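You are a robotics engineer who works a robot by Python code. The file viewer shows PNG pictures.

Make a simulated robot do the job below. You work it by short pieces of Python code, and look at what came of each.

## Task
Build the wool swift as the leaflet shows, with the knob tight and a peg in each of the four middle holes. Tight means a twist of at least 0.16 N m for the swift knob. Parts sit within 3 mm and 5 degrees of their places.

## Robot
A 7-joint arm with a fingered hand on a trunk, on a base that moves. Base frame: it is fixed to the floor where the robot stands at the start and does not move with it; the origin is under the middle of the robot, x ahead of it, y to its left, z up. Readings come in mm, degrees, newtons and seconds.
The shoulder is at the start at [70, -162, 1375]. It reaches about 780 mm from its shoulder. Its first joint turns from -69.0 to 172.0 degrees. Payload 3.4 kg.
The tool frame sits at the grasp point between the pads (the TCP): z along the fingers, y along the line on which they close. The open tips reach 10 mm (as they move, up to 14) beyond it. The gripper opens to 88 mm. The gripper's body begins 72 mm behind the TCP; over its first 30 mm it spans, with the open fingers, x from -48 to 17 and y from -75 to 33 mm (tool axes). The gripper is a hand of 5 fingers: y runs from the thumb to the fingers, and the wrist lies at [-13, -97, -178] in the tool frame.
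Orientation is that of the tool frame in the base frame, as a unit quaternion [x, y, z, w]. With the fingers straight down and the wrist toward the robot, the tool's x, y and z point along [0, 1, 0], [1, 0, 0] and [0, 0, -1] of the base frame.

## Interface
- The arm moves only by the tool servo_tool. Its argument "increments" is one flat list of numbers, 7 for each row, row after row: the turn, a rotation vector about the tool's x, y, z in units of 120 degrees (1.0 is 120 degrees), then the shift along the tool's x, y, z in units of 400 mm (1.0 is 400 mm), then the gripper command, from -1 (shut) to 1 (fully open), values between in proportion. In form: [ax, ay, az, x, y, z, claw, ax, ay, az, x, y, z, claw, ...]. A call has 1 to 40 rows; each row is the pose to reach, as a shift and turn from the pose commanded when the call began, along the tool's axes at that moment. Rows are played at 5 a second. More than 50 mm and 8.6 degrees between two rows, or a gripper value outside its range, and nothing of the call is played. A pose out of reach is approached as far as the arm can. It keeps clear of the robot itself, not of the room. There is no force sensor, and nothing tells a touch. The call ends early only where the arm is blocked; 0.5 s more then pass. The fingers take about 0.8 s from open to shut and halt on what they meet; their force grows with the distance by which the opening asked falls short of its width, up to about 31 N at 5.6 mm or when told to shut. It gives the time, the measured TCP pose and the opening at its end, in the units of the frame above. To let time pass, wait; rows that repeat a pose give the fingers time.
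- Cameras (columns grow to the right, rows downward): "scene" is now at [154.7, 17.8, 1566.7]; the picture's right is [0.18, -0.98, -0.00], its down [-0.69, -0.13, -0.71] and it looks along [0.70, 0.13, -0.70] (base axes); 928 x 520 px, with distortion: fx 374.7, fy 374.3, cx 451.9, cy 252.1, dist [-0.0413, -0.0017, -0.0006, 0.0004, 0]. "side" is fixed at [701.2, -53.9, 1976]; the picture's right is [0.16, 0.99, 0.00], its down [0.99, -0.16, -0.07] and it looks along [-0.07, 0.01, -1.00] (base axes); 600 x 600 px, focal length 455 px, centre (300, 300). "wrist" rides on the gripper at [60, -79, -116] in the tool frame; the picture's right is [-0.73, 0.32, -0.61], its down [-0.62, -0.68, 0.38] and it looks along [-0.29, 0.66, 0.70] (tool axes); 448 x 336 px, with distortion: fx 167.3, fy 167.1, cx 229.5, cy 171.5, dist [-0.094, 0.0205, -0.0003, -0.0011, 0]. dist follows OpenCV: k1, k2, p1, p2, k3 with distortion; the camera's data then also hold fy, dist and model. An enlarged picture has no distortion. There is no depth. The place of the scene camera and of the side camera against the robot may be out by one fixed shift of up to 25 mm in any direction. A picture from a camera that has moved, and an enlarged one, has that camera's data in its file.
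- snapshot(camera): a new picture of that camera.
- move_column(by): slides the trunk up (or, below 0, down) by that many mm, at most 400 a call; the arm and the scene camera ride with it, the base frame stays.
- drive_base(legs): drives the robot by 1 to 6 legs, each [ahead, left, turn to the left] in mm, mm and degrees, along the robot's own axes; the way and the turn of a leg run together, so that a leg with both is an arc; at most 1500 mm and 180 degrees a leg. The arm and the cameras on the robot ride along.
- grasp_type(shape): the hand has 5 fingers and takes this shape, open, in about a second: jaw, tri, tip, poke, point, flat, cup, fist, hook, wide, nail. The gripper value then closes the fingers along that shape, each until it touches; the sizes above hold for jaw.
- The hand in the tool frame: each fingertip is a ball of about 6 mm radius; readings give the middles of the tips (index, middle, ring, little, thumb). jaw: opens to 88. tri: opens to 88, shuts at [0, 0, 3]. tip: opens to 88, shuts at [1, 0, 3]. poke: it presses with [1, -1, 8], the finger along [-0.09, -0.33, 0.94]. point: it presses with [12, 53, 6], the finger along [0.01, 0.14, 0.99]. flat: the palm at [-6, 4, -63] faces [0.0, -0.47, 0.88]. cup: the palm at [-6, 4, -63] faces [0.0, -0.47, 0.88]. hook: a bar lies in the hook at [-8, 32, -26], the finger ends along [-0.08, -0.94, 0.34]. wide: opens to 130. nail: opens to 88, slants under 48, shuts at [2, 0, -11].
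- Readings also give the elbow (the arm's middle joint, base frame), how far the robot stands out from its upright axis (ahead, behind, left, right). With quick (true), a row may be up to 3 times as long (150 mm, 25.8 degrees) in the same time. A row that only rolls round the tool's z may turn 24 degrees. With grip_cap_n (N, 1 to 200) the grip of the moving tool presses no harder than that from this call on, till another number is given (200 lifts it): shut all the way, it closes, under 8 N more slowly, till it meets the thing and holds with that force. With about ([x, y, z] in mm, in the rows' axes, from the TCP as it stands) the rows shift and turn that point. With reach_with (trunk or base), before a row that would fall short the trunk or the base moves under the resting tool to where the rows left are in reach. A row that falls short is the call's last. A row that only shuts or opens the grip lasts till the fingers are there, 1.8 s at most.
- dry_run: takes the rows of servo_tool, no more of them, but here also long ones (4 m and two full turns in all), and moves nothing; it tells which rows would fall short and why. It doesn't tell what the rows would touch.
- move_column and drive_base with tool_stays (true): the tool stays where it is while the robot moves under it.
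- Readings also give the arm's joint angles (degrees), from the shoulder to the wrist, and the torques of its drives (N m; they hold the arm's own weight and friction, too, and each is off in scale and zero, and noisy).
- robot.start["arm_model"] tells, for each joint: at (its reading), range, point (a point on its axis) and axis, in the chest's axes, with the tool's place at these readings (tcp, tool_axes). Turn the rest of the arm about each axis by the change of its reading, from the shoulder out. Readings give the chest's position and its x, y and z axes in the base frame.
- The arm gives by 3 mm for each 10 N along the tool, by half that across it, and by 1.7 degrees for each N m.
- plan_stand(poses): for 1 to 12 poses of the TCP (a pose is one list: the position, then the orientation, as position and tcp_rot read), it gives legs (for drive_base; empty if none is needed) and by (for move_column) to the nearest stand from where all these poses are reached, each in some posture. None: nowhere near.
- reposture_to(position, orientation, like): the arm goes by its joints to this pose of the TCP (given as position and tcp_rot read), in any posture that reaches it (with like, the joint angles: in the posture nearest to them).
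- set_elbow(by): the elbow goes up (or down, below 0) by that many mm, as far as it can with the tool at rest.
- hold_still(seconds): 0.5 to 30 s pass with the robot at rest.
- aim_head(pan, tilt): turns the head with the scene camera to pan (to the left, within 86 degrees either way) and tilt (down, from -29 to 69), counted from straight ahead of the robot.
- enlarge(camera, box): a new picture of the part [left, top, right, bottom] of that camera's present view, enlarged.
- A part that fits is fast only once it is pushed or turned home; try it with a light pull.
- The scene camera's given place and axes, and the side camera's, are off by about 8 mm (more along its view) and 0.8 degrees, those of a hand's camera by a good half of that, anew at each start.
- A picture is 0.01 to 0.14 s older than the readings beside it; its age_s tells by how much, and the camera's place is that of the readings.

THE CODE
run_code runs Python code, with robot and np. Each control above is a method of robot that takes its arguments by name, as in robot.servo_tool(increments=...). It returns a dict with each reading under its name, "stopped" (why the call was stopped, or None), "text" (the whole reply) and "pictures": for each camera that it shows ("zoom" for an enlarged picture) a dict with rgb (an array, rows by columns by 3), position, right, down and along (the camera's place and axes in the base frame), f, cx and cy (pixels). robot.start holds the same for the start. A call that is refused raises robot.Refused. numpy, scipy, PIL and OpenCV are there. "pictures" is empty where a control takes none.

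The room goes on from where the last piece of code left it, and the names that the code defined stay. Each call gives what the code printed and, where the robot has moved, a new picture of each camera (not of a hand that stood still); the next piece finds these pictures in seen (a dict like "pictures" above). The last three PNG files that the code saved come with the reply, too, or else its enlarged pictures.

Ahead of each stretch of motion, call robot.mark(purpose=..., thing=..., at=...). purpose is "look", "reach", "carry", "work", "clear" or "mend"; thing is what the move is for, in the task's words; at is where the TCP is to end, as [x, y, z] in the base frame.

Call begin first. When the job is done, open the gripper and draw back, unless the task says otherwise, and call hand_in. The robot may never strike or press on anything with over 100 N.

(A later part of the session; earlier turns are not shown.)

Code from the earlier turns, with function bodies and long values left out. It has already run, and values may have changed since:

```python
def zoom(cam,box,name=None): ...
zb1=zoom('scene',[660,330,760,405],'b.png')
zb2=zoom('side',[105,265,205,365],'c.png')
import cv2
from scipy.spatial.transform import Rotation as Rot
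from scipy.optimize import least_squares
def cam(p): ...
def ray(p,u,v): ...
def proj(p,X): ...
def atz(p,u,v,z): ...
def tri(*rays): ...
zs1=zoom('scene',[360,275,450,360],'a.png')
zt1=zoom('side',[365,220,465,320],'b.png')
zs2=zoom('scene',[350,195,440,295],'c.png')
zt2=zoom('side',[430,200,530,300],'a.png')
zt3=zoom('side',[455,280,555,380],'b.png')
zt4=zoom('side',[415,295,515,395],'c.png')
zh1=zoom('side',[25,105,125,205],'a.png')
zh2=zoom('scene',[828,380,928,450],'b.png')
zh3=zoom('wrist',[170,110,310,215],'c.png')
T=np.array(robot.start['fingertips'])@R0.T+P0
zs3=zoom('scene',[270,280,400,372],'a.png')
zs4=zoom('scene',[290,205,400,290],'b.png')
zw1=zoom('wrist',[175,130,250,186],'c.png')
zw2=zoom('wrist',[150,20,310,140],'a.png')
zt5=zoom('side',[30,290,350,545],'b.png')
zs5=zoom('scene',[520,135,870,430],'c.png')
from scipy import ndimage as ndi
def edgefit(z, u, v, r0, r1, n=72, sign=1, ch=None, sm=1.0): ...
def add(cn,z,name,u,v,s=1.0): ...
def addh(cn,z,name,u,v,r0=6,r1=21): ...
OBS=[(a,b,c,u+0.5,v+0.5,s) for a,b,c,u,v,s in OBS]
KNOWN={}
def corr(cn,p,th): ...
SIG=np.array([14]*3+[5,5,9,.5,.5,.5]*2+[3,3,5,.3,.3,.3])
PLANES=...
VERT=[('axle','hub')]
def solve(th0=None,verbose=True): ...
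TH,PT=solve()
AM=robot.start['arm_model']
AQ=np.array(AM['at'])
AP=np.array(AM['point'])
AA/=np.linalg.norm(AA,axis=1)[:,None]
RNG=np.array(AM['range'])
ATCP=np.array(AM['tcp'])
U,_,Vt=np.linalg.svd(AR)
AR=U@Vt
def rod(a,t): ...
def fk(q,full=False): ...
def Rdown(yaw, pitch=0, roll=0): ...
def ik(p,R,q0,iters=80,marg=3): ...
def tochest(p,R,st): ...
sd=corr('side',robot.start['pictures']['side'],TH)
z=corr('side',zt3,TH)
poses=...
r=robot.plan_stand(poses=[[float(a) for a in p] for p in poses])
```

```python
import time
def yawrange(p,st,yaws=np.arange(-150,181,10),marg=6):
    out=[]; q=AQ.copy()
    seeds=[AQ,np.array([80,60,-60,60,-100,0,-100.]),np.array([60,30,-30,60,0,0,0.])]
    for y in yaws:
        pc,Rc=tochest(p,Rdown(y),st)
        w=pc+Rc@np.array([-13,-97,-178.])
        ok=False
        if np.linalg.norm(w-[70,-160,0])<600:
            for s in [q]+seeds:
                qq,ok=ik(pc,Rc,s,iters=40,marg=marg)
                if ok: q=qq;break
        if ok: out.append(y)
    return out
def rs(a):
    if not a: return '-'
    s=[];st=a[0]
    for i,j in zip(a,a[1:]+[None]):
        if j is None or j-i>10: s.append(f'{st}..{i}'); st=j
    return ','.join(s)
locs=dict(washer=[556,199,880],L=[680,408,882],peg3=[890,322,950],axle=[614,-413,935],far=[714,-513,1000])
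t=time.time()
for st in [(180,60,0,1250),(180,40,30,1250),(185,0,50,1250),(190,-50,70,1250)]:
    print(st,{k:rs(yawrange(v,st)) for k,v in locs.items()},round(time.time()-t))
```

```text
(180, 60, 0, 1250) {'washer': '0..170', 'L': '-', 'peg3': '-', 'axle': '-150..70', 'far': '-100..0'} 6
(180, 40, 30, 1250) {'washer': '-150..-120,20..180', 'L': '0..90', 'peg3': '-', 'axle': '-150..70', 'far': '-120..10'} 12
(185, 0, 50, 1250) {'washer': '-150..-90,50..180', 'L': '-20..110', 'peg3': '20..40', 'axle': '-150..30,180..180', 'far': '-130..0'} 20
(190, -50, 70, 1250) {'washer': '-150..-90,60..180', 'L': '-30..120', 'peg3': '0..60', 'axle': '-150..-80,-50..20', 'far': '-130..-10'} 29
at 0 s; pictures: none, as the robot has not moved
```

```python
z=corr('side',zt1,TH)
def d2(z,a,b,h): return np.linalg.norm(atz(z,*a,h)-atz(z,*b,h))
print('washer dia',d2(z,(165,177),(244,177),882.8),'hole',d2(z,(193,177),(216,177),882.8),'knob',d2(z,(335,380),(335,455),880))
A=atz(z,80,176,876);B=atz(z,405,1,876);C=atz(z,308,590,876); w=PT['washer']
def dl(p,a,b):
    d=(b-a)[:2];d/=np.linalg.norm(d); q=(p-a)[:2]; return d[0]*q[1]-d[1]*q[0]
print('rim dist',dl(w,A,B),dl(w,A,C),dl(PT['knob'],A,C),A,B,C)
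print('knob-rack',dl(PT['knob'],atz(z,353,513,888),atz(z,446,463,888)))
zz=corr('scene',zs1,TH)
def hgt(z,X,u,v):
    o,d=ray(z,u,v); t=np.dot((X-o)[:2],d[:2])/np.dot(d[:2],d[:2]); return o+t*d
# front edge bottoms
for nm,c,r,uv in [('washer',PT['washer'],16,(466,445)),('knob',PT['knob'],15,(453,185))]:
    o=zz['position']; dd=(c-o)[:2]; dd/=np.linalg.norm(dd); print(nm,hgt(zz,c-np.r_[dd*r,0],*uv))
zz=corr('scene',zs3,TH); X=atz(zz,462,399,890.2); print('arm bottom',X,hgt(zz,X,471,422))
z=corr('side',zb2,TH); print('base dia',d2(z,(290,115),(290,462),870),'hub',d2(z,(268,240),(268,333),895),'axle',d2(z,(240,273.5),(240,295.5),930))
z=corr('side',zt4,TH); print('peg head',d2(z,(277,210),(277,270),960),'collar',d2(z,(214,210),(214,263),892))
locs=dict(washer=[556,199,880],knob=[660,235,882],L=[680,408,882],peg0=[720,263,950],peg3=[890,322,950])
for st in [(150,150,50,1270),(130,250,45,1270)]:
    print(st,{k:rs(yawrange(v,st)) for k,v in locs.items()})
locs=dict(axle=[614,-413,935],p1=[714,-513,1000],p2=[714,-313,1000],p3=[514,-513,1000],p4=[514,-313,1000])
for st in [(160,-80,0,1270),(160,-80,0,1376)]:
    print(st,{k:rs(yawrange(v,st)) for k,v in locs.items()})
```

```text
washer dia 31.698250446734722 hole 9.22860447597389 knob 30.144817876175857
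rim dist -24.663478254125877 42.32735622123327 41.833414385267005 [546.72 151.27 876.  ] [496.84 293.36 876.  ] [726.03 213.3  876.  ]
knob-rack 35.99559355475306
washer [540.42 194.78 873.28]
knob [645.29 230.72 873.24]
arm bottom [495.6  328.68 890.2 ] [495.32 328.98 874.32]
base dia 140.40289848840635 hub 36.780256126878214 axle 8.419109353673782
peg head 22.053860223174606 collar 20.7975512678065
(150, 150, 50, 1270) {'washer': '-150..-100,30..180', 'knob': '-100..-70,-10..0,30..180', 'L': '-50..150', 'peg0': '-100..-40,-20..150', 'peg3': '-30..60'}
(130, 250, 45, 1270) {'washer': '-150..-130,-110..-100,-10..-10,10..180', 'knob': '-110..180', 'L': '-100..-90,-60..150', 'peg0': '-110..140', 'peg3': '-40..50'}
(160, -80, 0, 1270) {'axle': '-150..-130,-70..110', 'p1': '-120..50', 'p2': '-70..100', 'p3': '-150..100,170..180', 'p4': '30..160'}
(160, -80, 0, 1376) {'axle': '-150..100', 'p1': '-110..30', 'p2': '-120..-120,-90..90', 'p3': '-150..110', 'p4': '-150..-150,-10..180'}
at 0 s; pictures: none, as the robot has not moved
```

```python
ST={'last':robot.start}
def upd(r):
    ST['last']=r; 
    if r.get('stopped'): print('STOPPED',r['stopped'])
    return r
def pose(r=None):
    r=r or ST['last']; return np.array(r['position'],float),Rot.from_quat(r['tcp_rot']).as_matrix()
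def ypr(R):
    yaw=np.degrees(np.arctan2(R[1,1],R[0,1])); e=Rot.from_matrix(Rdown(yaw).T@R).as_rotvec(degrees=True); return np.array([yaw,e[0],e[1]])
def show(r=None):
    r=r or ST['last']; p,R=pose(r)
    print('t',r['time_s'],'p',p,'ypr',ypr(R),'w',r['gripper_width'],'q',r['joint angles'],'base',r['robot x, y, heading'],'chest',r['chest position'])
def leg(to,frm=None):
    x,y,h=frm or ST['last']['robot x, y, heading']; th=np.radians(to[2]-h)
    d=Rot.from_euler('z',-h,degrees=True).apply([to[0]-x,to[1]-y,0])[:2]
    V=np.eye(2) if abs(th)<1e-4 else np.array([[np.sin(th),-(1-np.cos(th))],[1-np.cos(th),np.sin(th)]])/th
    a=np.linalg.solve(V,d); return [float(a[0]),float(a[1]),float(np.degrees(th))]
STT=(145,160,50); STS=(145,-90,0)
robot.mark(purpose='reach',thing='washer',at=[556,199,880])
r=upd(robot.grasp_type(shape='tri')); print(r['fingertips'])
r=upd(robot.move_column(by=-90)); show()
r=upd(robot.aim_head(pan=-33,tilt=52)); 
print(leg(STT))
r=upd(robot.drive_base(legs=[leg(STT)])); show(); print(r['text'])
```

```text
[[5.9, 49.0, 1.9], [-6.7, 50.1, 2.4], [-21.3, -6.9, -41.9], [-30.6, -6.7, -47.4], [-0.3, -50.1, 0.5]]
t 2.6 p [ 330.3 -382.8 1069.5] ypr [0.   0.   0.16] w 86.4 q [62.5, 111.8, -80.6, 131.7, -114.1, 37.9, -146.1] base [0.9, -5.0, 0.1] chest [0.5, -1.1, 1288.6]
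[206.88496033016455, 91.3256688643343, 49.9]
t 7.1 p [ 649.4  162.7 1070.2] ypr [49.65  0.04  0.11] w 86.4 q [62.4, 111.8, -80.6, 131.7, -114.1, 37.9, -146.2] base [145.9, 162.0, 49.7] chest [144.7, 160.2, 1288.1]
time_s: 7.1
position: [649.4, 162.7, 1070.2]
tcp_rot: [0.345, 0.939, 0.0, -0.001]
gripper_width: 86.4
shape: tri
fingertips: [[5.9, 49.0, 1.9], [-6.7, 50.1, 2.4], [-21.2, -5.4, -45.5], [-31.1, -7.2, -51.6], [-0.3, -50.1, 0.5]]
joint angles: [62.4, 111.8, -80.6, 131.7, -114.1, 37.9, -146.2]
joint torques: [1.64, 4.45, 4.33, 0.04, -0.16, -0.35, 0.02]
elbow: [489.4, -145.0, 1333.6]
trunk travel left (down, up): [-774.0, 166.0]
robot x, y, heading: [145.9, 162.0, 49.7]
stands out: [394.0, 261.0, 261.0, 521.0]
chest position: [144.7, 160.2, 1288.1]
chest axes: [[0.648, 0.7616, 0.0], [-0.7616, 0.648, 0.0009], [0.0007, -0.0006, 1.0]]
head pan, tilt: [-33.0, 52.0]
at 7 s; pictures: scene, wrist, side
```

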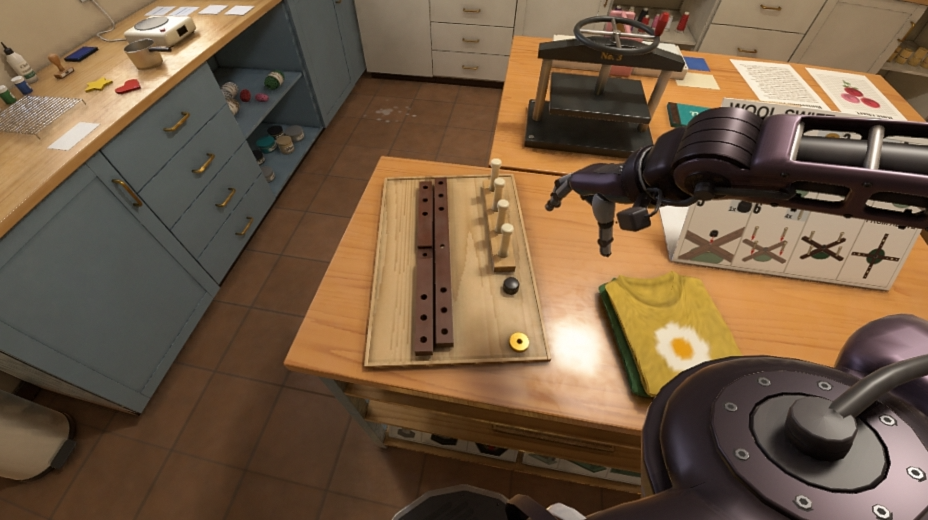

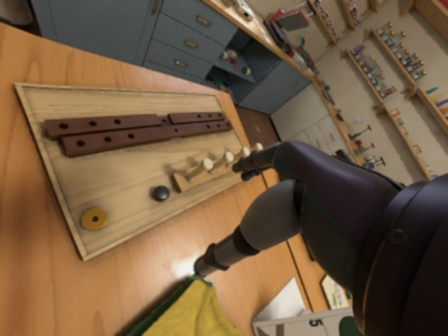

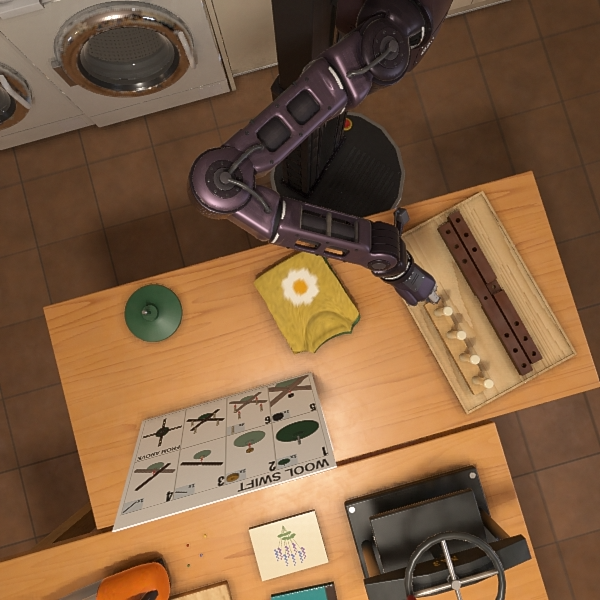

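```python
FULL={}
def zoomat(cn,X,mag=6,name=None,base=None):
    b=base or seen[cn]; H,W=b['rgb'].shape[:2]
    u,v=proj(corr(cn,b,TH),X)[0]; w,h=W/mag,H/mag
    u=np.clip(u,w/2,W-w/2); v=np.clip(v,h/2,H-h/2)
    return zoom(cn,[int(round(u-w/2)),int(round(v-h/2)),int(round(u+w/2)),int(round(v+h/2))],name)
def circ(X,r,n=60,R=np.eye(3)):
    a=np.linspace(0,2*np.pi,n,endpoint=False); return X+(np.stack([np.cos(a),np.sin(a),0*a],1)*r)@R.T
def fitcirc(cn,z,X,r,sign=1,ch=(1,0,0),srch=4,R=np.eye(3),arc=None,pre=14,sm=0.8,raw=False):
    # shifts the projected circle in the picture to the best edge; gives the centre's pixel
    c=z if raw else corr(cn,z,TH); g=ndi.gaussian_filter(z['rgb'].astype(float)@np.array(ch,float),sm)
    uv=proj(c,circ(X,r,90,R))-0.5; c0=proj(c,X)[0]
    t=np.roll(uv,-1,0)-np.roll(uv,1,0); n=np.stack([t[:,1],-t[:,0]],1); n/=np.linalg.norm(n,axis=1)[:,None]
    n*=np.sign(((uv-uv.mean(0))*n).sum(1))[:,None]
    if arc is not None:
        ang=np.degrees(np.arctan2(n[:,1],n[:,0])); m=((ang-arc[0])%360)<=((arc[1]-arc[0])%360); uv=uv[m]; n=n[m]
    S=lambda P: ndi.map_coordinates(g,[P[...,1],P[...,0]],order=1,mode='nearest')
    F=(lambda a:np.abs(a)) if sign==0 else (lambda a:sign*a)
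    gs=np.stack(np.meshgrid(np.arange(-pre,pre+.1),np.arange(-pre,pre+.1)),-1).reshape(-1,1,2)
    sc=np.clip(F(S(uv+gs+1.2*n)-S(uv+gs-1.2*n)),-30,30).mean(1); d=gs[np.argmax(sc),0].copy(); dr=0
    for it in range(3):
        ss=np.arange(-srch,srch+.01,.2); P=(uv+d+dr*n)[:,None]+ss[None,:,None]*n[:,None]
        gr=F(np.gradient(S(P),axis=1)); e=ss[gr.argmax(1)]
        A=np.c_[n,np.ones(len(n))]
        s=least_squares(lambda x:np.r_[A@x-e,0.3*(x[2]+dr)*(1 if arc is None else 3)],np.zeros(3),loss='cauchy',f_scale=0.4)
        d+=s.x[:2]; dr+=s.x[2]; srch=max(2,srch/2)
    return c0+d,d,dr,np.median(np.abs(s.fun))
def obsholes(cn,groups,s=0.7,pre=20):
    for gi,gp in enumerate(groups):
        z=zoomat(cn,np.mean([PT[n] for n in gp],0),mag=6)
        H,W=z['rgb'].shape[:2]
        for n in gp:
            u,v=proj(corr(cn,z,TH),PT[n])[0]
            if not(15<u<W-15 and 15<v<H-15): print(n,'out'); continue
            if n=='washer': c,d,dr,sd=fitcirc(cn,z,PT[n],15.7,sign=0,ch=(1,0.5,-1.5),pre=pre)
            else: c,d,dr,sd=fitcirc(cn,z,PT[n],4.5 if n[1]=='c' else 6,pre=pre)
            print(cn,n,d,round(dr,1),round(sd,2))
            if sd<0.5 and n!='washer': add(cn,z,n,*c,s)
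n0=len(OBS)
obsholes('scene',[['L0','L1','U0','U1','L2','U2'],['Lc','Uc'],['L3','L4','L5','U3','U4','U5']])
obsholes('wrist',[['L0','L1','U0','U1','L2','U2'],['Lc','Uc'],['L3','U3']],pre=14)
za=zoomat('scene',PT['washer'],name='a.png'); zb=zoomat('wrist',PT['washer'],name='b.png')
zc=zoom('scene',[530,160,680,270],'c.png')
print(proj(corr('scene',za,TH),PT['washer']),proj(corr('wrist',zb,TH),PT['washer']))
p,R=pose(); T1=np.array(ST['last']['fingertips'])@R.T+p; print(proj(corr('scene',zc,TH),T1))
```

```text
scene L0 [1.74 6.65] -0.2 0.18
scene L1 [1.76 6.26] -0.2 0.19
scene U0 [1.92 6.52] -0.2 0.19
scene U1 [1.81 6.25] -0.2 0.18
scene L2 [1.62 5.96] -0.3 0.19
scene U2 [1.76 5.85] -0.2 0.17
scene Lc [1.09 5.48] 0.0 0.16
scene Uc [1.27 5.34] 0.0 0.18
scene L3 [1.3  4.84] -0.3 0.02
scene L4 [1.39 4.48] -0.3 0.01
scene L5 [1.41 4.33] -0.3 0.19
scene U3 [1.48 4.78] -0.2 0.02
scene U4 [1.46 4.42] -0.3 0.18
scene U5 [1.42 4.35] -0.3 0.04
L0 out
wrist L1 [-10.95   6.53] -0.3 0.18
wrist U0 [-11.78   6.88] -0.3 0.19
wrist U1 [-10.8    6.14] -0.4 0.14
wrist L2 [-10.02   5.9 ] -0.4 0.19
wrist U2 [-9.68  5.63] -0.4 0.19
wrist Lc [-9.1   5.17] -0.3 0.2
wrist Uc [-9.14  4.74] -0.3 0.2
wrist L3 [-7.78  4.54] -0.5 0.19
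wrist U3 [-7.58  4.45] -0.5 0.2
[[458.42 256.72]] [[232.8  160.45]]
[[197.38 235.2 ]
 [225.34 218.42]
 [437.52 195.12]
 [474.9  169.19]
 [452.63 436.55]]
at 7 s; pictures: a.png, b.png, c.png
```

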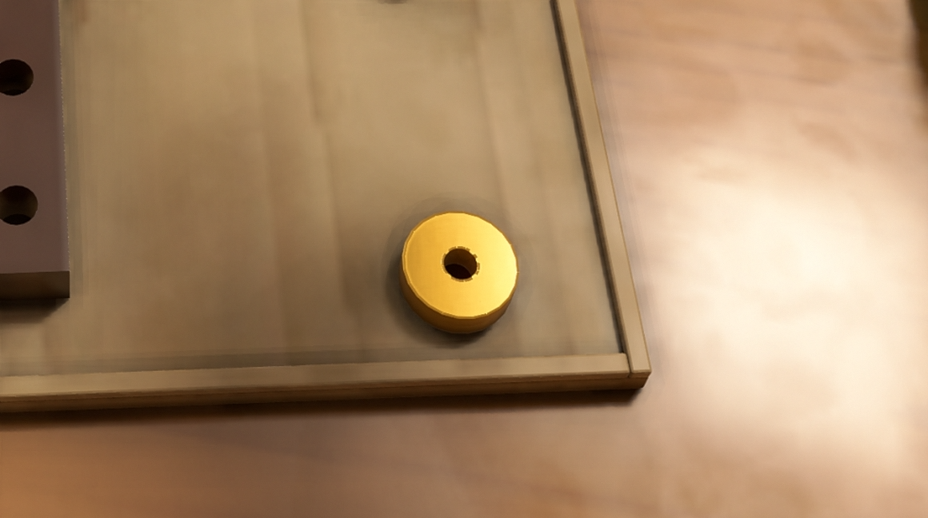

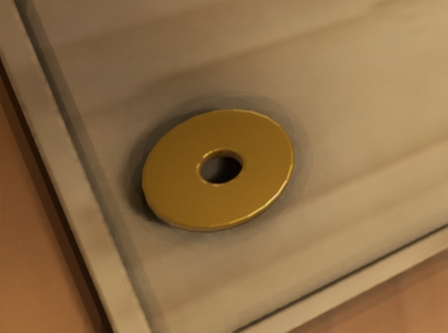

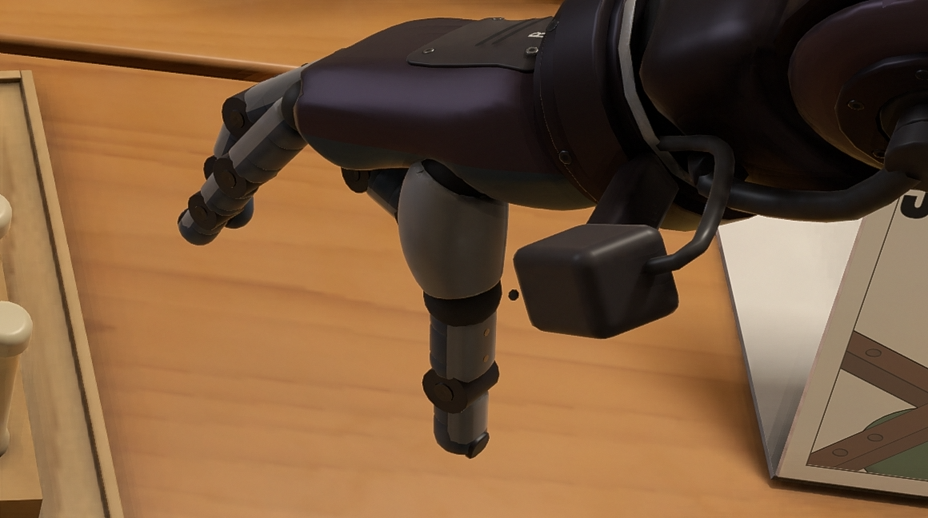

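```python
add('scene',za,'washer',460.5,263.5,1); add('wrist',zb,'washer',219.5,167,1)
KNOWN['i1']=T1[0]; KNOWN['t1']=T1[4]
add('scene',zc,'i1',199,224,4); add('scene',zc,'t1',459,431,4)
zd=zoom('wrist',[178,235,252,291],'a.png'); ze=zoom('wrist',[215,140,289,196],'b.png')
print(proj(corr('wrist',zd,TH),T1[4]),proj(corr('wrist',ze,TH),T1[:2]))
print(proj(corr('scene',zc,TH),seen['wrist']['position']))
TH,PT=solve(TH)
```

```text
[[164.53 173.46]] [[133.37 171.26]
 [180.5  209.99]]
[[526.94 314.06]]
shift [  5.78  -2.24 -12.26] scene [ 1.91  0.05  1.29 -0.28 -0.85 -0.46] side [-0.95 -1.84 -2.56 -0.3  -0.55 -0.19] wrist [ 1.64 -5.47  0.6   0.16 -0.04 -0.07]
sd [2.72 3.25 3.59 3.38 3.38 2.49 0.07 0.07 0.06 3.39 3.12 3.98 0.15 0.12 0.08 0.76 0.76 1.33 0.14 0.12 0.13] cost 13.334856916055747
L0 [507.23 346.75 887.45] [0.99 0.77 1.65]
L1 [544.96 360.08 887.43] [1.06 0.78 1.64]
L2 [582.69 373.4  887.42] [1.12 0.79 1.64]
L3 [771.5  439.99 887.41] [1.49 0.91 1.64]
L4 [809.15 453.31 887.44] [1.57 0.94 1.65]
L5 [846.93 466.66 887.4 ] [1.65 0.98 1.65]
Lc [677.07 406.68 878.38] [1.31 0.85 1.7 ]
U0 [530.95 318.67 887.47] [1.01 0.72 1.63]
U1 [568.68 332.05 887.44] [1.08 0.73 1.63]
U2 [606.39 345.42 887.43] [1.14 0.75 1.63]
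U3 [795.09 412.24 887.43] [1.52 0.88 1.63]
U4 [832.75 425.61 887.44] [1.6  0.91 1.64]
U5 [870.53 439.02 887.39] [1.69 0.95 1.64]
Uc [700.73 378.83 887.5 ] [1.33 0.8  1.63]
axle [ 613.7  -412.34  936.53] [1.08 1.11 1.46]
hub [ 613.43 -412.41  895.57] [1.08 1.13 1.53]
knob [657.18 233.2  886.94] [1.37 0.96 2.19]
lfBL [812.02 -55.53 867.69] [2.2  1.48 2.74]
lfBR [ 863.3  -470.89  867.7 ] [2.38 2.22 2.74]
lfTL [ 961.05  -36.99 1125.3 ] [2.19 1.5  2.14]
lfTR [1014.27 -454.08 1125.36] [2.38 1.94 2.13]
lfX [ 887.66 -410.37  923.01] [2.   1.69 2.4 ]
peg0 [716.46 261.69 961.86] [1.39 0.92 1.66]
peg1 [772.95 281.72 961.86] [1.49 0.95 1.66]
peg2 [829.3  301.67 961.85] [1.6  0.99 1.67]
peg3 [885.74 321.61 961.84] [1.7  1.03 1.67]
tabR [ 558.19 -678.32  860.8 ] [2.28 4.08 5.07]
trayc [541.31 141.85 873.92] [1.15 0.81 2.18]
washer [553.6  197.51 880.69] [1.   0.6  1.63]
at 7 s; pictures: a.png, b.png
```

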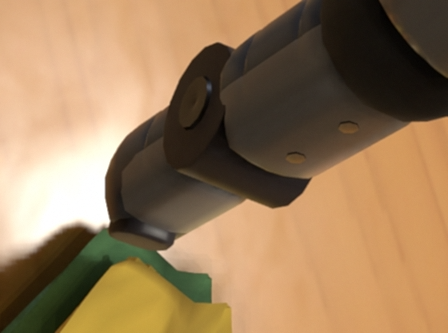

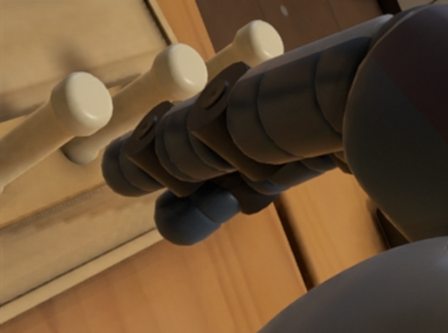

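```python
from scipy.spatial.transform import Slerp
def claw(w): return float(np.clip(2*w/88-1,-1,1))
def mkpath(wps,p0,R0,w0,v=40,om=7.5,ease=True,blend=0):
    # wps: list of (p,R,w); returns poses sampled with even pace, eased at both ends
    P=[np.array(p0,float)]+[np.array(w[0],float) for w in wps]; Rs=[R0]+[w[1] for w in wps]; W=[w0]+[w[2] for w in wps]
    seg=[max(np.linalg.norm(P[i+1]-P[i])/v,np.degrees(Rot.from_matrix(Rs[i].T@Rs[i+1]).magnitude())/om,1e-3) for i in range(len(wps))]
    S=np.r_[0,np.cumsum(seg)]; L=S[-1]
    if ease and L>1.2:
        n=int(np.ceil(L+1.0)); st=np.ones(n); st[0]=0.55; st[-1]=0.45
        if n>2 and L/st.sum()>1: st=np.r_[st[0],1,st[1:]]
    else: st=np.ones(max(1,int(np.ceil(L-1e-6))))
    ss=np.minimum(np.cumsum(st)/st.sum()*L,L)
    sl=Slerp(S,Rot.from_matrix(Rs)); out=[]
    for s in ss:
        if blend and s<L-1e-6:
            b=min(blend,s,L-s); q=np.linspace(s-b,s+b,9)
        else: q=np.array([s])
        out.append((np.array([np.interp(q,S,np.array(P)[:,k]).mean() for k in range(3)]),sl(s).as_matrix(),float(np.interp(s,S,W))))
    return out
def torows(path,p0,R0):
    rows=[]
    for p,R,w in path:
        rows+=list(Rot.from_matrix(R0.T@R).as_rotvec(degrees=True)/120)+list(R0.T@(p-p0)/400)+[claw(w)]
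    return [float(a) for a in rows]
CMD={'w':88}
def sync():
    CMD['p'],CMD['R']=pose()
def run(path,dry=False,**kw):
    rows=torows(path,CMD['p'],CMD['R'])
    if dry:
        r=robot.dry_run(increments=rows); print(len(path),'rows:',r['text']); return r
    r=upd(robot.servo_tool(increments=rows,**kw))
    CMD['p'],CMD['R'],CMD['w']=path[-1]
    p,R=pose(); show(); print('  err',p-CMD['p'],Rot.from_matrix(R@CMD['R'].T).as_rotvec(degrees=True),'tq',r['joint torques'])
    if 'short' in r['text']: print(r['text'])
    return r
def go(wps,dry=False,v=40,om=7.5,blend=0,ease=True,**kw):
    return run(mkpath(wps,CMD['p'],CMD['R'],CMD['w'],v,om,ease,blend),dry,**kw)
sync()
W=PT['washer']
go([([W[0],W[1],925],Rdown(88),50),([W[0],W[1],876],Rdown(88),50)],dry=True)
q=np.array(ST['last']['joint angles'])
for p,R,w in mkpath([([W[0],W[1],925],Rdown(88),50),([W[0],W[1],876],Rdown(88),50)],CMD['p'],CMD['R'],88):
    q,ok=ik(*tochest(p,R,(144.7,160.2,49.7,1288)),q); print(q,ok)
```

```text
8 rows: every row is in reach
fingertips at the last pose, as now bent (base frame): [[547.0, 248.0, 873.0], [561.0, 248.0, 872.0], [573.0, 192.0, 921.0], [583.0, 190.0, 927.0], [551.0, 148.0, 873.0]]
[  61.43  111.75  -83.07  132.07 -115.11   34.39 -148.87] True
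[  59.77  109.81  -87.63  132.21 -118.75   29.05 -152.29] True
[  58.04  107.08  -91.82  131.68 -122.65   24.35 -155.44] True
[  56.32  103.66  -95.61  130.54 -126.65   20.28 -158.34] True
[  54.59   99.66  -98.92  128.82 -130.5    16.81 -161.11] True
[  52.75   95.19 -101.62  126.58 -133.82   13.89 -164.07] True
[  54.05   89.95 -108.6   121.33 -154.21   10.35 -145.8 ] True
[  26.23   87.55  -82.44  118.59 -161.      9.55 -140.07] True
at 7 s; pictures: scene, wrist, side
```

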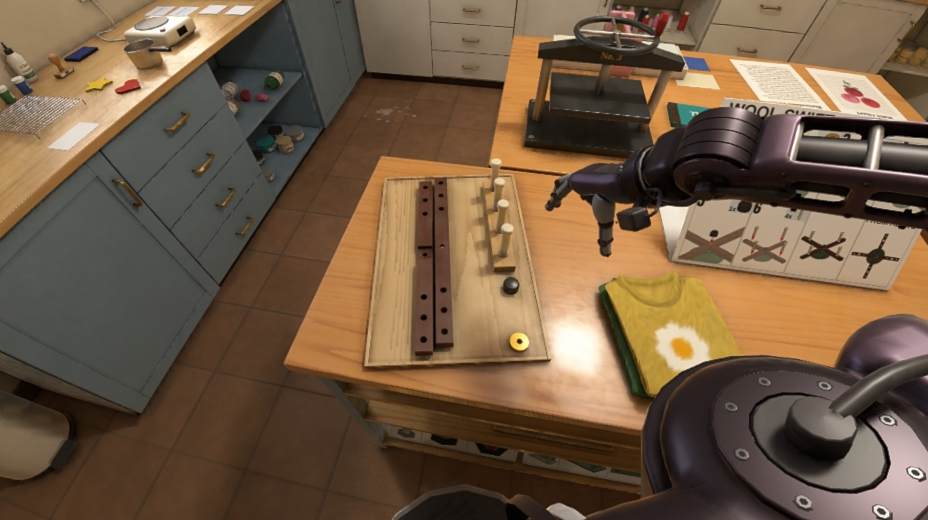

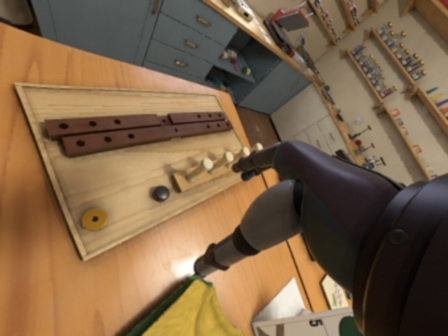

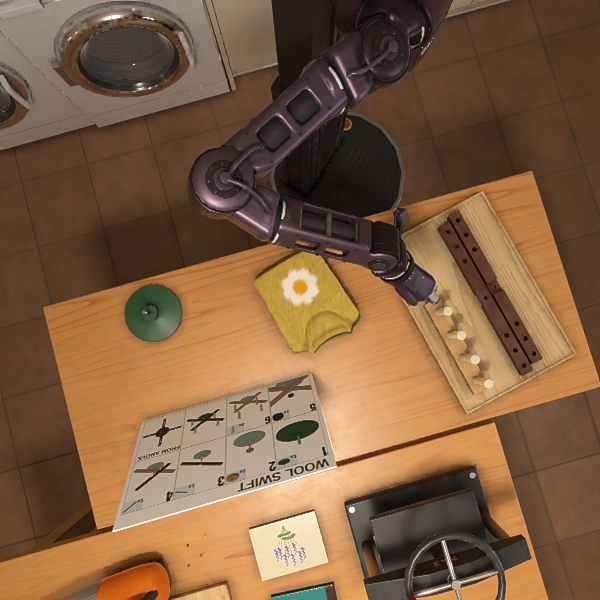

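```python
def StoHere(p,R,S=STS):
    x,y,h=ST['last']['robot x, y, heading']
    Ra=Rot.from_euler('z',S[2],degrees=True).as_matrix(); Rb=Rot.from_euler('z',h,degrees=True).as_matrix()
    return Rb@Ra.T@(np.array(p,float)-[S[0],S[1],0])+[x,y,0],Rb@Ra.T@R
def dry(poses):
    rows=torows([(np.array(p,float),R,50) for p,R in poses],CMD['p'],CMD['R'])
    r=robot.dry_run(increments=rows); return r['text'].split('fingertips')[0]
print(dry([([553,197,925],Rdown(88)),([553,197,876],Rdown(88)),([553,197,1000],Rdown(88))]))
print(dry([([677,406,1000],Rdown(109)),([677,406,880],Rdown(109)),([730,390,880],Rdown(109))]))
print(dry([([657,233,1000],Rdown(100)),([657,233,880],Rdown(100))]))
print(dry([([886,322,1050],Rdown(50)),([886,322,940],Rdown(50))]))
print('up',dry([StoHere([614,-412,935],Rdown(y)) for y in range(0,151,10)]))
print('dn',dry([StoHere([614,-412,935],Rdown(y)) for y in range(0,-151,-10)]))
for name,q0 in [('now',np.array(ST['last']['joint angles'])),('flip',np.array(ST['last']['joint angles'])*[1,1,1,1,1,-1,1]+[0,0,0,0,180,0,180])]:
    for sg in (1,-1):
        q=q0.copy()
        for y in range(0,sg*160,sg*10):
            q,ok=ik(*tochest([614,-412,935],Rdown(y),(*STS,1288)),q)
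            if y%30==0 or not ok: print(name,y,q,ok)
            if not ok: break
```

```text
every row is in reach

would fall short: row 2, 3 (row 2: joint 1, 2 at its end (1 is at the shoulder); short by 111.0 mm and 0.0 degrees; another posture of the arm reaches the last pose; with reach_with the robot looks for a place from which the rows are in reach)

would fall short: row 2 (row 2: joint 1 at its end (1 is at the shoulder); short by 31.0 mm and 0.0 degrees; another posture of the arm reaches the last pose; with reach_with the robot looks for a place from which the rows are in reach)

would fall short: row 1, 2 (row 1: joint 1 at its end (1 is at the shoulder); short by 11.0 mm and 0.0 degrees; another posture of the arm reaches the last pose; with reach_with the robot looks for a place from which the rows are in reach)

up would fall short: row 4, 5, 6, 7, 8, 9, 10, 11, 12, 13, 14, 15, 16 (row 4: joint 3, 7 at its end (1 is at the shoulder); short by 2.0 mm and 3.0 degrees; no clear posture reaches the last pose from here; it does with the base 100.0 mm ahead and 0.0 to the left; it does with the tool turned by [5.0, -14.0, 0.0] degrees about the base axes; with reach_with the robot looks for a place from which the rows are in reach)

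dn every row is in reach

now 0 [  61.77   74.01  -92.17  106.2  -141.64   38.41 -121.09] True
now 30 [ 101.55   67.32 -144.     98.54 -103.17    9.44 -169.  ] False
now 0 [  61.77   74.01  -92.17  106.2  -141.64   38.41 -121.09] True
now -30 [  58.46   68.32  -87.4   110.07 -150.98   64.81  -88.46] True
now -60 [  84.5    56.77 -119.35  105.95 -138.04   77.88  -52.87] True
now -90 [  95.87   42.31 -136.97   95.03 -111.84   77.91  -28.4 ] True
now -120 [  96.84   33.39 -143.36   79.71  -85.25   77.97  -17.36] True
now -130 [  96.75   30.88 -144.     74.11  -75.85   78.    -15.05] False
flip 0 [ 61.77  74.   -92.16 106.19  38.35 -38.4   58.91] True
flip 30 [  72.03   73.78 -103.28   95.45   89.36  -23.54  -11.83] True
flip 60 [ 66.76  68.47 -93.62  80.23 125.02 -43.74 -71.27] True
flip 90 [  67.36   58.8   -90.62   63.08  128.55  -68.99 -100.96] True
flip 120 [  88.66   41.09 -143.01   48.32  161.    -78.   -140.11] False
flip 0 [ 61.77  74.   -92.16 106.19  38.35 -38.4   58.91] True
flip -30 [ 58.45  68.31 -87.4  110.05  29.01 -64.8   91.53] True
flip -60 [  84.46   56.77 -119.31  105.94   41.94  -77.88  127.11] True
flip -90 [  95.85   42.31 -136.95   95.02   68.14  -77.91  151.59] True
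flip -120 [  96.82   33.39 -143.35   79.7    94.74  -77.97  162.63] True
flip -130 [  96.73   30.89 -144.     74.1   104.14  -78.    164.94] False
at 7 s; pictures: scene, wrist, side
```

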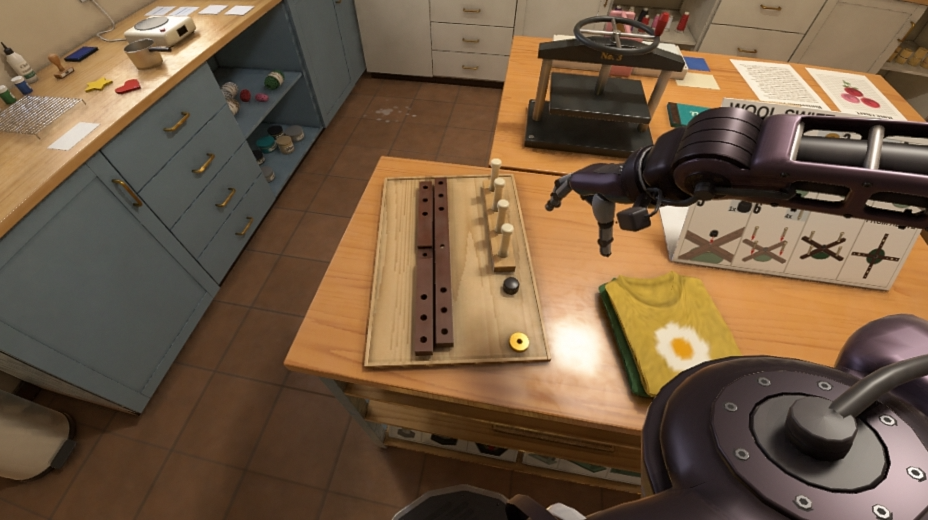

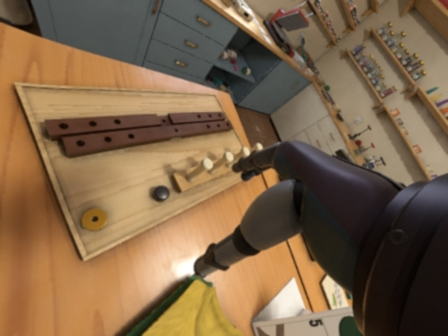

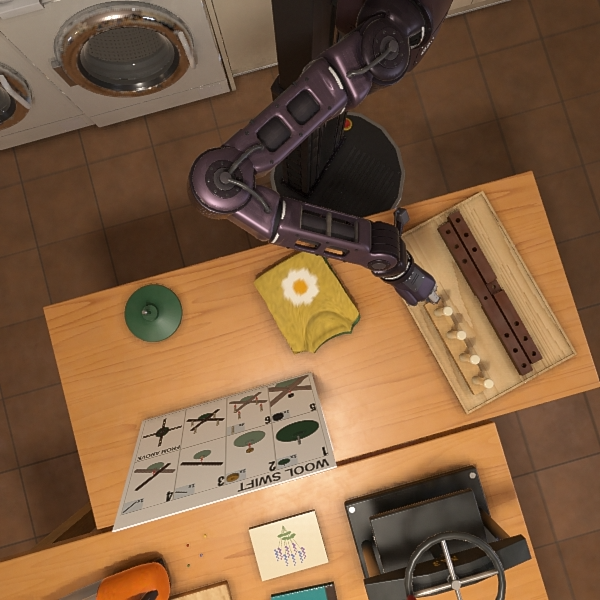

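```python
def chest():
    r=ST['last']; return (r['chest position'][0],r['chest position'][1],r['robot x, y, heading'][2],r['chest position'][2])
def fkw(q,st=None):
    st=st or chest(); p,R,pts,ax=fk(q,True); Rz=Rot.from_euler('z',st[2],degrees=True).as_matrix(); o=np.array([st[0],st[1],st[3]])
    return Rz@p+o,Rz@R,pts@Rz.T+o
q0=np.array(ST['last']['joint angles'])
qf=q0*[1,1,1,1,1,-1,1]+[0,0,0,0,180,0,180]
q=qf.copy()
for p,R,w in mkpath([([W[0],W[1],1000],Rdown(85),50)],CMD['p'],CMD['R'],88,v=15,om=3):
    q,ok=ik(*tochest(p,R,chest()),q)
print(q,ok); qT=q.copy()
HP=np.array([[6,50,2],[-7,50,2],[0,-50,0],[60,-79,-116],[80,-90,-130],[-48,30,-70]])
for s in np.linspace(0,1,13):
    p,R,pts=fkw(q0+(qT-q0)*s); H=HP@R.T+p; print(p,'minz',H[:,2].min().round(),'maxx',H[:,0].max().round())
for nm,seq in dict(washer=[([553,197,876],85)],L=[([677,406,1000],109),([677,406,880],109)],knob=[([657,233,880],100)],peg=[([886,322,1050],50),([886,322,940],50)],peg0=[([716,262,1050],70),([716,262,940],70)]).items():
    q=qT.copy()
    for p,R,w in mkpath([(a,Rdown(b),50) for a,b in seq],np.array([W[0],W[1],1000]),Rdown(85),88,v=20,om=4):
        q,ok=ik(*tochest(p,R,chest()),q)
    print(nm,q,ok,fkw(q)[2][3])
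```

```text
[ 52.61 104.73 -88.86 136.28  66.05 -22.55   4.59] True
[ 649.38  165.54 1068.6 ] minz 1067.0 maxx 705.0
[ 608.43  197.83 1071.93] minz 1062.0 maxx 679.0
[ 580.25  228.01 1088.27] minz 1067.0 maxx 648.0
[ 568.04  253.47 1110.65] minz 1076.0 maxx 615.0
[ 571.48  272.04 1131.5 ] minz 1087.0 maxx 635.0
[ 586.87  282.34 1144.23] minz 1095.0 maxx 665.0
[ 608.08  283.96 1144.61] minz 1095.0 maxx 677.0
[ 627.91  277.52 1131.53] minz 1087.0 maxx 667.0
[ 639.69  264.61 1107.09] minz 1072.0 maxx 671.0
[ 638.67  247.53 1075.89] minz 1054.0 maxx 671.0
[ 622.89  228.96 1043.89] minz 1034.0 maxx 648.0
[ 593.35  211.54 1017.03] minz 1015.0 maxx 605.0
[ 553.57  197.51 1000.01] minz 998.0 maxx 604.0
washer [  56.31   87.45 -114.3   119.64    0.15  -11.55   61.53] True [ 563.91  -68.43 1255.8 ]
L [ 52.7   48.82 -73.06  64.88 108.08 -46.38 -63.27] True [ 594.47  110.96 1158.35]
knob [ 45.16  78.47 -85.32  91.58 125.57 -26.9  -71.78] True [ 580.95  -32.26 1226.06]
peg [ 61.66  47.91 -66.81  32.87  94.91 -40.72 -26.79] True [ 606.19  129.27 1189.78]
peg0 [ 51.2   80.67 -80.16  96.99  82.59 -25.62  -4.19] True [ 582.47  -35.48 1242.62]
at 7 s; pictures: none, as the robot has not moved
```

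```python
robot.mark(purpose='reach',thing='washer',at=[553.6,197.5,880])
r=upd(robot.reposture_to(position=[float(W[0]),float(W[1]),1000.],orientation=[float(a) for a in Rot.from_matrix(Rdown(85)).as_quat()],like=[float(a) for a in qT])); show(); sync()
print(dry([([553,197,925],Rdown(88)),([553,197,876],Rdown(88)),([553,197,1000],Rdown(88))]))
print(dry([([677,406,1000],Rdown(109)),([677,406,880],Rdown(109)),([730,390,880],Rdown(109))]))
print(dry([([657,233,1000],Rdown(100)),([657,233,880],Rdown(100))]))
print(dry([([886,322,1050],Rdown(50)),([886,322,940],Rdown(50))]))
print('up',dry([StoHere([614,-412,935],Rdown(y)) for y in range(0,151,10)]))
print('dn',dry([StoHere([614,-412,935],Rdown(y)) for y in range(0,-151,-10)]))
```

```text
t 11.6 p [555.2 197.8 998.5] ypr [84.96 -0.22  0.24] w 86.4 q [45.8, 104.3, -83.0, 135.7, 65.6, -20.9, 5.9] base [145.9, 162.0, 49.7] chest [144.1, 159.5, 1287.6]
every row is in reach

every row is in reach

every row is in reach

every row is in reach

up would fall short: row 14, 15, 16 (row 14: joint 3, 5, 6 at its end (1 is at the shoulder); short by 2.0 mm and 6.0 degrees; no clear posture reaches the last pose from here; it does with the base 100.0 mm ahead and 0.0 to the left; it does with the tool turned by [5.0, -14.0, 0.0] degrees about the base axes; with reach_with the robot looks for a place from which the rows are in reach)

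dn would fall short: row 16 (row 16: joint 3, 5, 6 at its end (1 is at the shoulder); short by 2.0 mm and 86.0 degrees; another posture of the arm reaches the last pose; with reach_with the robot looks for a place from which the rows are in reach)
at 12 s; pictures: scene, wrist, side
```

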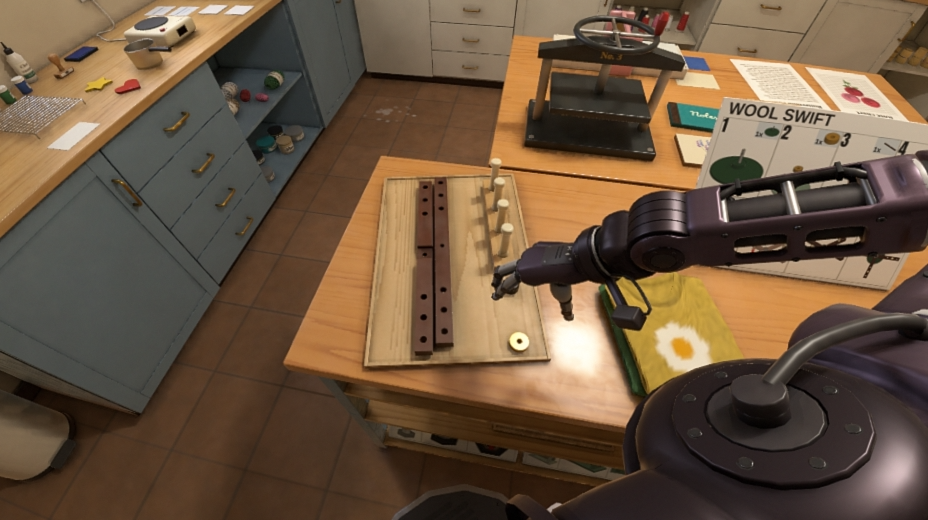

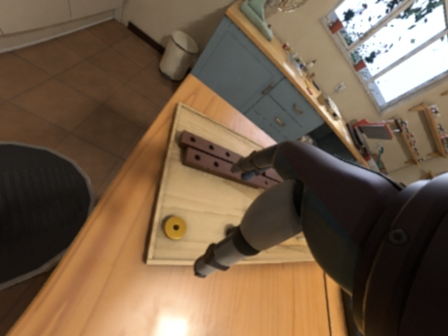

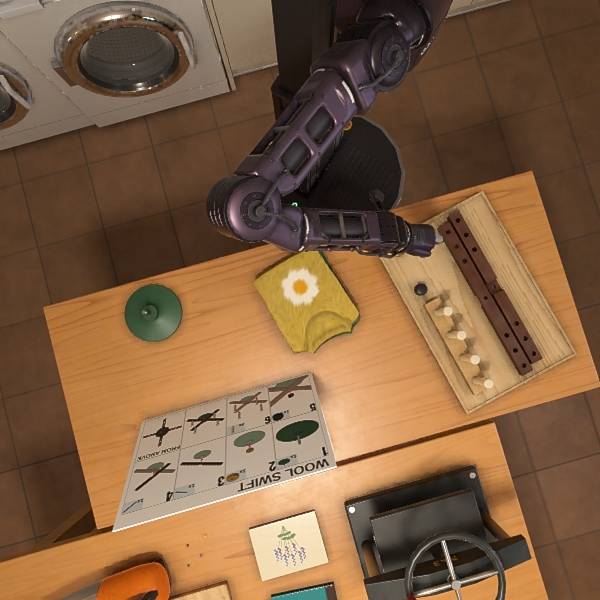

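```python
def pkey(cn,p): return (cn,)+tuple(np.round(p['position'],1))
def solve(th0=None,verbose=True,pn=(0.6,0.1),only=None):
    names=sorted({o[2] for o in OBS}-set(KNOWN))
    names=[n for n in names if sum(o[2]==n for o in OBS)>1]
    X0=[PT[n] if n in PT else tri(*[ray(corr(o[0],o[1],th0),o[3],o[4]) for o in OBS if o[2]==n])[0] for n in names]
    obs=[o for o in OBS if o[2] in names or o[2] in KNOWN]
    keys=sorted({pkey(o[0],o[1]) for o in obs if o[0]!='side'}); nk=len(keys); N=len(names)
    alln=names+list(KNOWN); KX=np.array(list(KNOWN.values()))
    pi=np.array([alln.index(o[2]) for o in obs]); ki=np.array([keys.index(pkey(o[0],o[1])) if o[0]!='side' and not(o[0]=='wrist' and o[2] in KNOWN) else nk for o in obs])
    ci=np.array([{'scene':0,'side':1,'wrist':2}[o[0]] for o in obs])
    Rm=np.array([(lambda u:u[0]@u[2])(np.linalg.svd(np.stack([o[1]['right'],o[1]['down'],o[1]['along']],1))) for o in obs])
    C0=np.array([o[1]['position'] for o in obs]); F=np.array([o[1]['f'] for o in obs]); UV=np.array([[o[3]-o[1]['cx'],o[4]-o[1]['cy']] for o in obs]); SS=np.array([o[5] for o in obs])
    def f(x):
        th=x[:21]; Pn=x[21:21+3*N].reshape(-1,3); K=x[21+3*N:].reshape(-1,6); Kz=np.vstack([K,np.zeros(6)])[ki]
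        P=np.vstack([Pn,KX]); t=th[3:].reshape(3,6)[ci]
        C=C0+np.einsum('nij,nj->ni',Rm,t[:,:3])+(ci!=2)[:,None]*th[:3]+Kz[:,:3]
        R=Rm@Rot.from_rotvec(np.radians(t[:,3:]+Kz[:,3:])).as_matrix()
        c=np.einsum('nji,nj->ni',R,P[pi]-C)
        r=[th/SIG,((F[:,None]*c[:,:2]/c[:,2:]-UV)/SS[:,None]).ravel(),(K/np.repeat(pn,3)).ravel()]
        D=dict(zip(alln,P))
        for pl in PLANES:
            zz=np.array([D[n][2] for n in pl if n in D]); r.append((zz-zz.mean())/0.15)
        for a,b in VERT: r.append((D[a][:2]-D[b][:2])/0.3)
        r.append([(np.linalg.norm(D[a+'0']-D[a+'5'])-360)/0.2 for a in 'LU'])
        return np.concatenate(r)
    s=least_squares(f,np.r_[th0,np.ravel(X0),np.zeros(6*nk)],loss='soft_l1',f_scale=2,x_scale='jac')
    th=s.x[:21]; P=dict(zip(names,s.x[21:21+3*N].reshape(-1,3)))
    sd=np.sqrt(np.diag(np.linalg.inv(s.jac.T@s.jac)))
    if verbose:
        print('shift',th[:3],'scene',th[3:9],'side',th[9:15],'wrist',th[15:]); print('sd',sd[:21],'cost',round(s.cost,1),'n',len(obs))
        r=f(s.x)[21:21+2*len(obs)].reshape(-1,2)
        for o,q in zip(obs,r):
            if np.hypot(*q)>2.5: print('res',o[0],o[2],q*o[5])
        for k,q in zip(keys,s.x[21+3*N:].reshape(-1,6)): print(k[0],np.array(k[1:]),q)
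        for i,n in enumerate(names):
            if n in (only or ['Lc','Uc','washer','knob','axle','hub','peg0','peg3']): print(n,P[n],sd[21+3*i:24+3*i])
    return th,P
obsholes('wrist',[['L0','L1','U0','U1']],pre=20)
zb=zoomat('wrist',PT['washer'],name='b.png')
print(fitcirc('wrist',zb,PT['washer'],15.8,sign=1,ch=(0,0,1)),fitcirc('wrist',zb,PT['washer'],4.7,sign=1))
zc=zoom('scene',[475,225,655,335],'c.png')
p,R=pose(); T2=np.array(ST['last']['fingertips'])@R.T+p; print(proj(corr('scene',zc,TH),T2))
```

```text
wrist L0 [ 4.13 -3.06] -0.7 0.19
wrist L1 [ 3.41 -2.86] -0.6 0.19
wrist U0 [ 4.16 -3.47] -0.6 0.18
wrist U1 [ 3.18 -3.28] -0.6 0.19
(array([234.33, 156.39]), array([ 5.09, -5.87]), np.float64(0.4825088682911975), np.float64(0.30133514803813916)) (array([235.21, 155.78]), array([ 5.97, -6.48]), np.float64(-0.7352569100187402), np.float64(0.20260176016907913))
[[137.09 333.42]
 [146.49 300.42]
 [365.57 233.08]
 [384.46 196.15]
 [468.61 425.94]]
at 12 s; pictures: b.png, c.png
```

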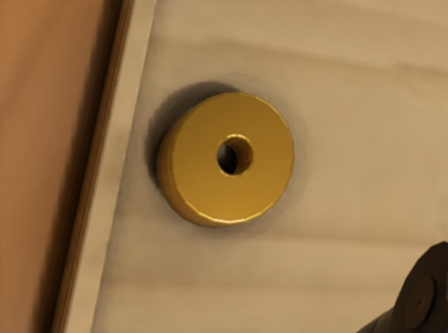

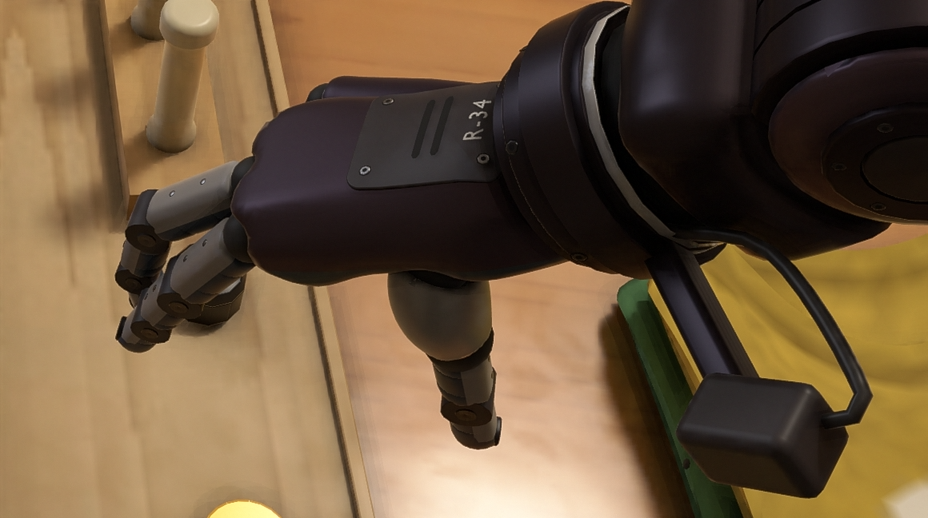

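```python
add('wrist',zb,'washer',234.8,156.0,0.7)
KNOWN['i2']=T2[0]; KNOWN['t2']=T2[4]
add('scene',zc,'i2',138,331,4); add('scene',zc,'t2',474,426,4)
TH,PT=solve(TH)
W=PT['washer']
go([([W[0],W[1],905],Rdown(90),50)],v=35)
print(ST['last']['fingertips'])
zb=zoomat('wrist',PT['washer'],mag=4,name='b.png')
print(fitcirc('wrist',zb,PT['washer'],15.8,sign=1,ch=(0,0,1)),fitcirc('wrist',zb,PT['washer'],4.6,sign=1))
```

```text
shift [  4.23  -2.87 -10.26] scene [ 0.85  0.19  3.14 -0.26 -0.83 -0.41] side [ 0.04  0.62 -1.19 -0.21 -0.54 -0.19] wrist [ 1.3  -5.66 -0.71  0.15 -0.04 -0.01]
sd [3.86 3.78 4.56 3.49 3.52 4.71 0.1  0.15 0.12 3.61 3.85 4.53 0.14 0.15 0.1  0.73 0.79 1.09 0.16 0.13 0.13] cost 14.0 n 104
scene [ 154.7   17.8 1566.7] [-0.07 -0.05  0.04 -0.02 -0.01 -0.01]
scene [ 268.7  225.2 1466.1] [ 0.08 -0.01 -0.01  0.01  0.01 -0.  ]
scene [ 268.8  224.9 1465.3] [-0.01  0.06 -0.05 -0.   -0.02  0.  ]
wrist [ 249.7 -324.9 1275.1] [-0.08 -0.12 -0.06 -0.03 -0.    0.  ]
wrist [ 489.7  124.6 1115.2] [-0.23 -0.38  0.03 -0.01 -0.03 -0.01]
wrist [ 552.2  140.8 1185.9] [ 0.29  0.3  -0.03  0.04  0.02  0.  ]
Lc [676.29 406.92 879.65] [1.05 0.74 1.23]
Uc [699.95 379.11 888.67] [1.02 0.71 1.15]
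axle [ 612.98 -411.94  936.82] [1.01 0.95 1.56]
hub [ 612.69 -412.    895.84] [1.01 0.97 1.66]
knob [656.42 233.6  887.99] [1.14 0.96 1.91]
peg0 [715.8  262.06 962.78] [1.17 0.94 1.4 ]
peg3 [884.99 321.85 962.78] [1.28 1.09 1.4 ]
washer [552.81 198.04 881.81] [0.78 0.61 1.17]
t 13.1 p [552.3 197.7 906. ] ypr [89.89  0.34  0.23] w 41.9 q [42.6, 91.3, -94.4, 122.9, 43.3, -11.7, 16.3] base [145.9, 162.0, 49.7] chest [144.1, 159.5, 1287.6]
  err [-0.51 -0.34  1.  ] [-0.34  0.23 -0.11] tq [3.4, 7.77, 3.08, 1.85, -0.02, 0.44, 0.04]
[[7.2, 27.4, 2.9], [-7.0, 27.0, 3.1], [-20.7, -6.6, -46.1], [-30.9, -7.0, -53.1], [1.1, -23.6, 2.0]]
(array([367.57, 112.2 ]), array([-1.87,  0.21]), np.float64(0.24720878090395867), np.float64(0.5316199523314934)) (array([369.07, 110.26]), array([-0.37, -1.73]), np.float64(-0.10500655416966055), np.float64(0.33872527233941313))
at 13 s; pictures: scene, wrist, side, b.png
```

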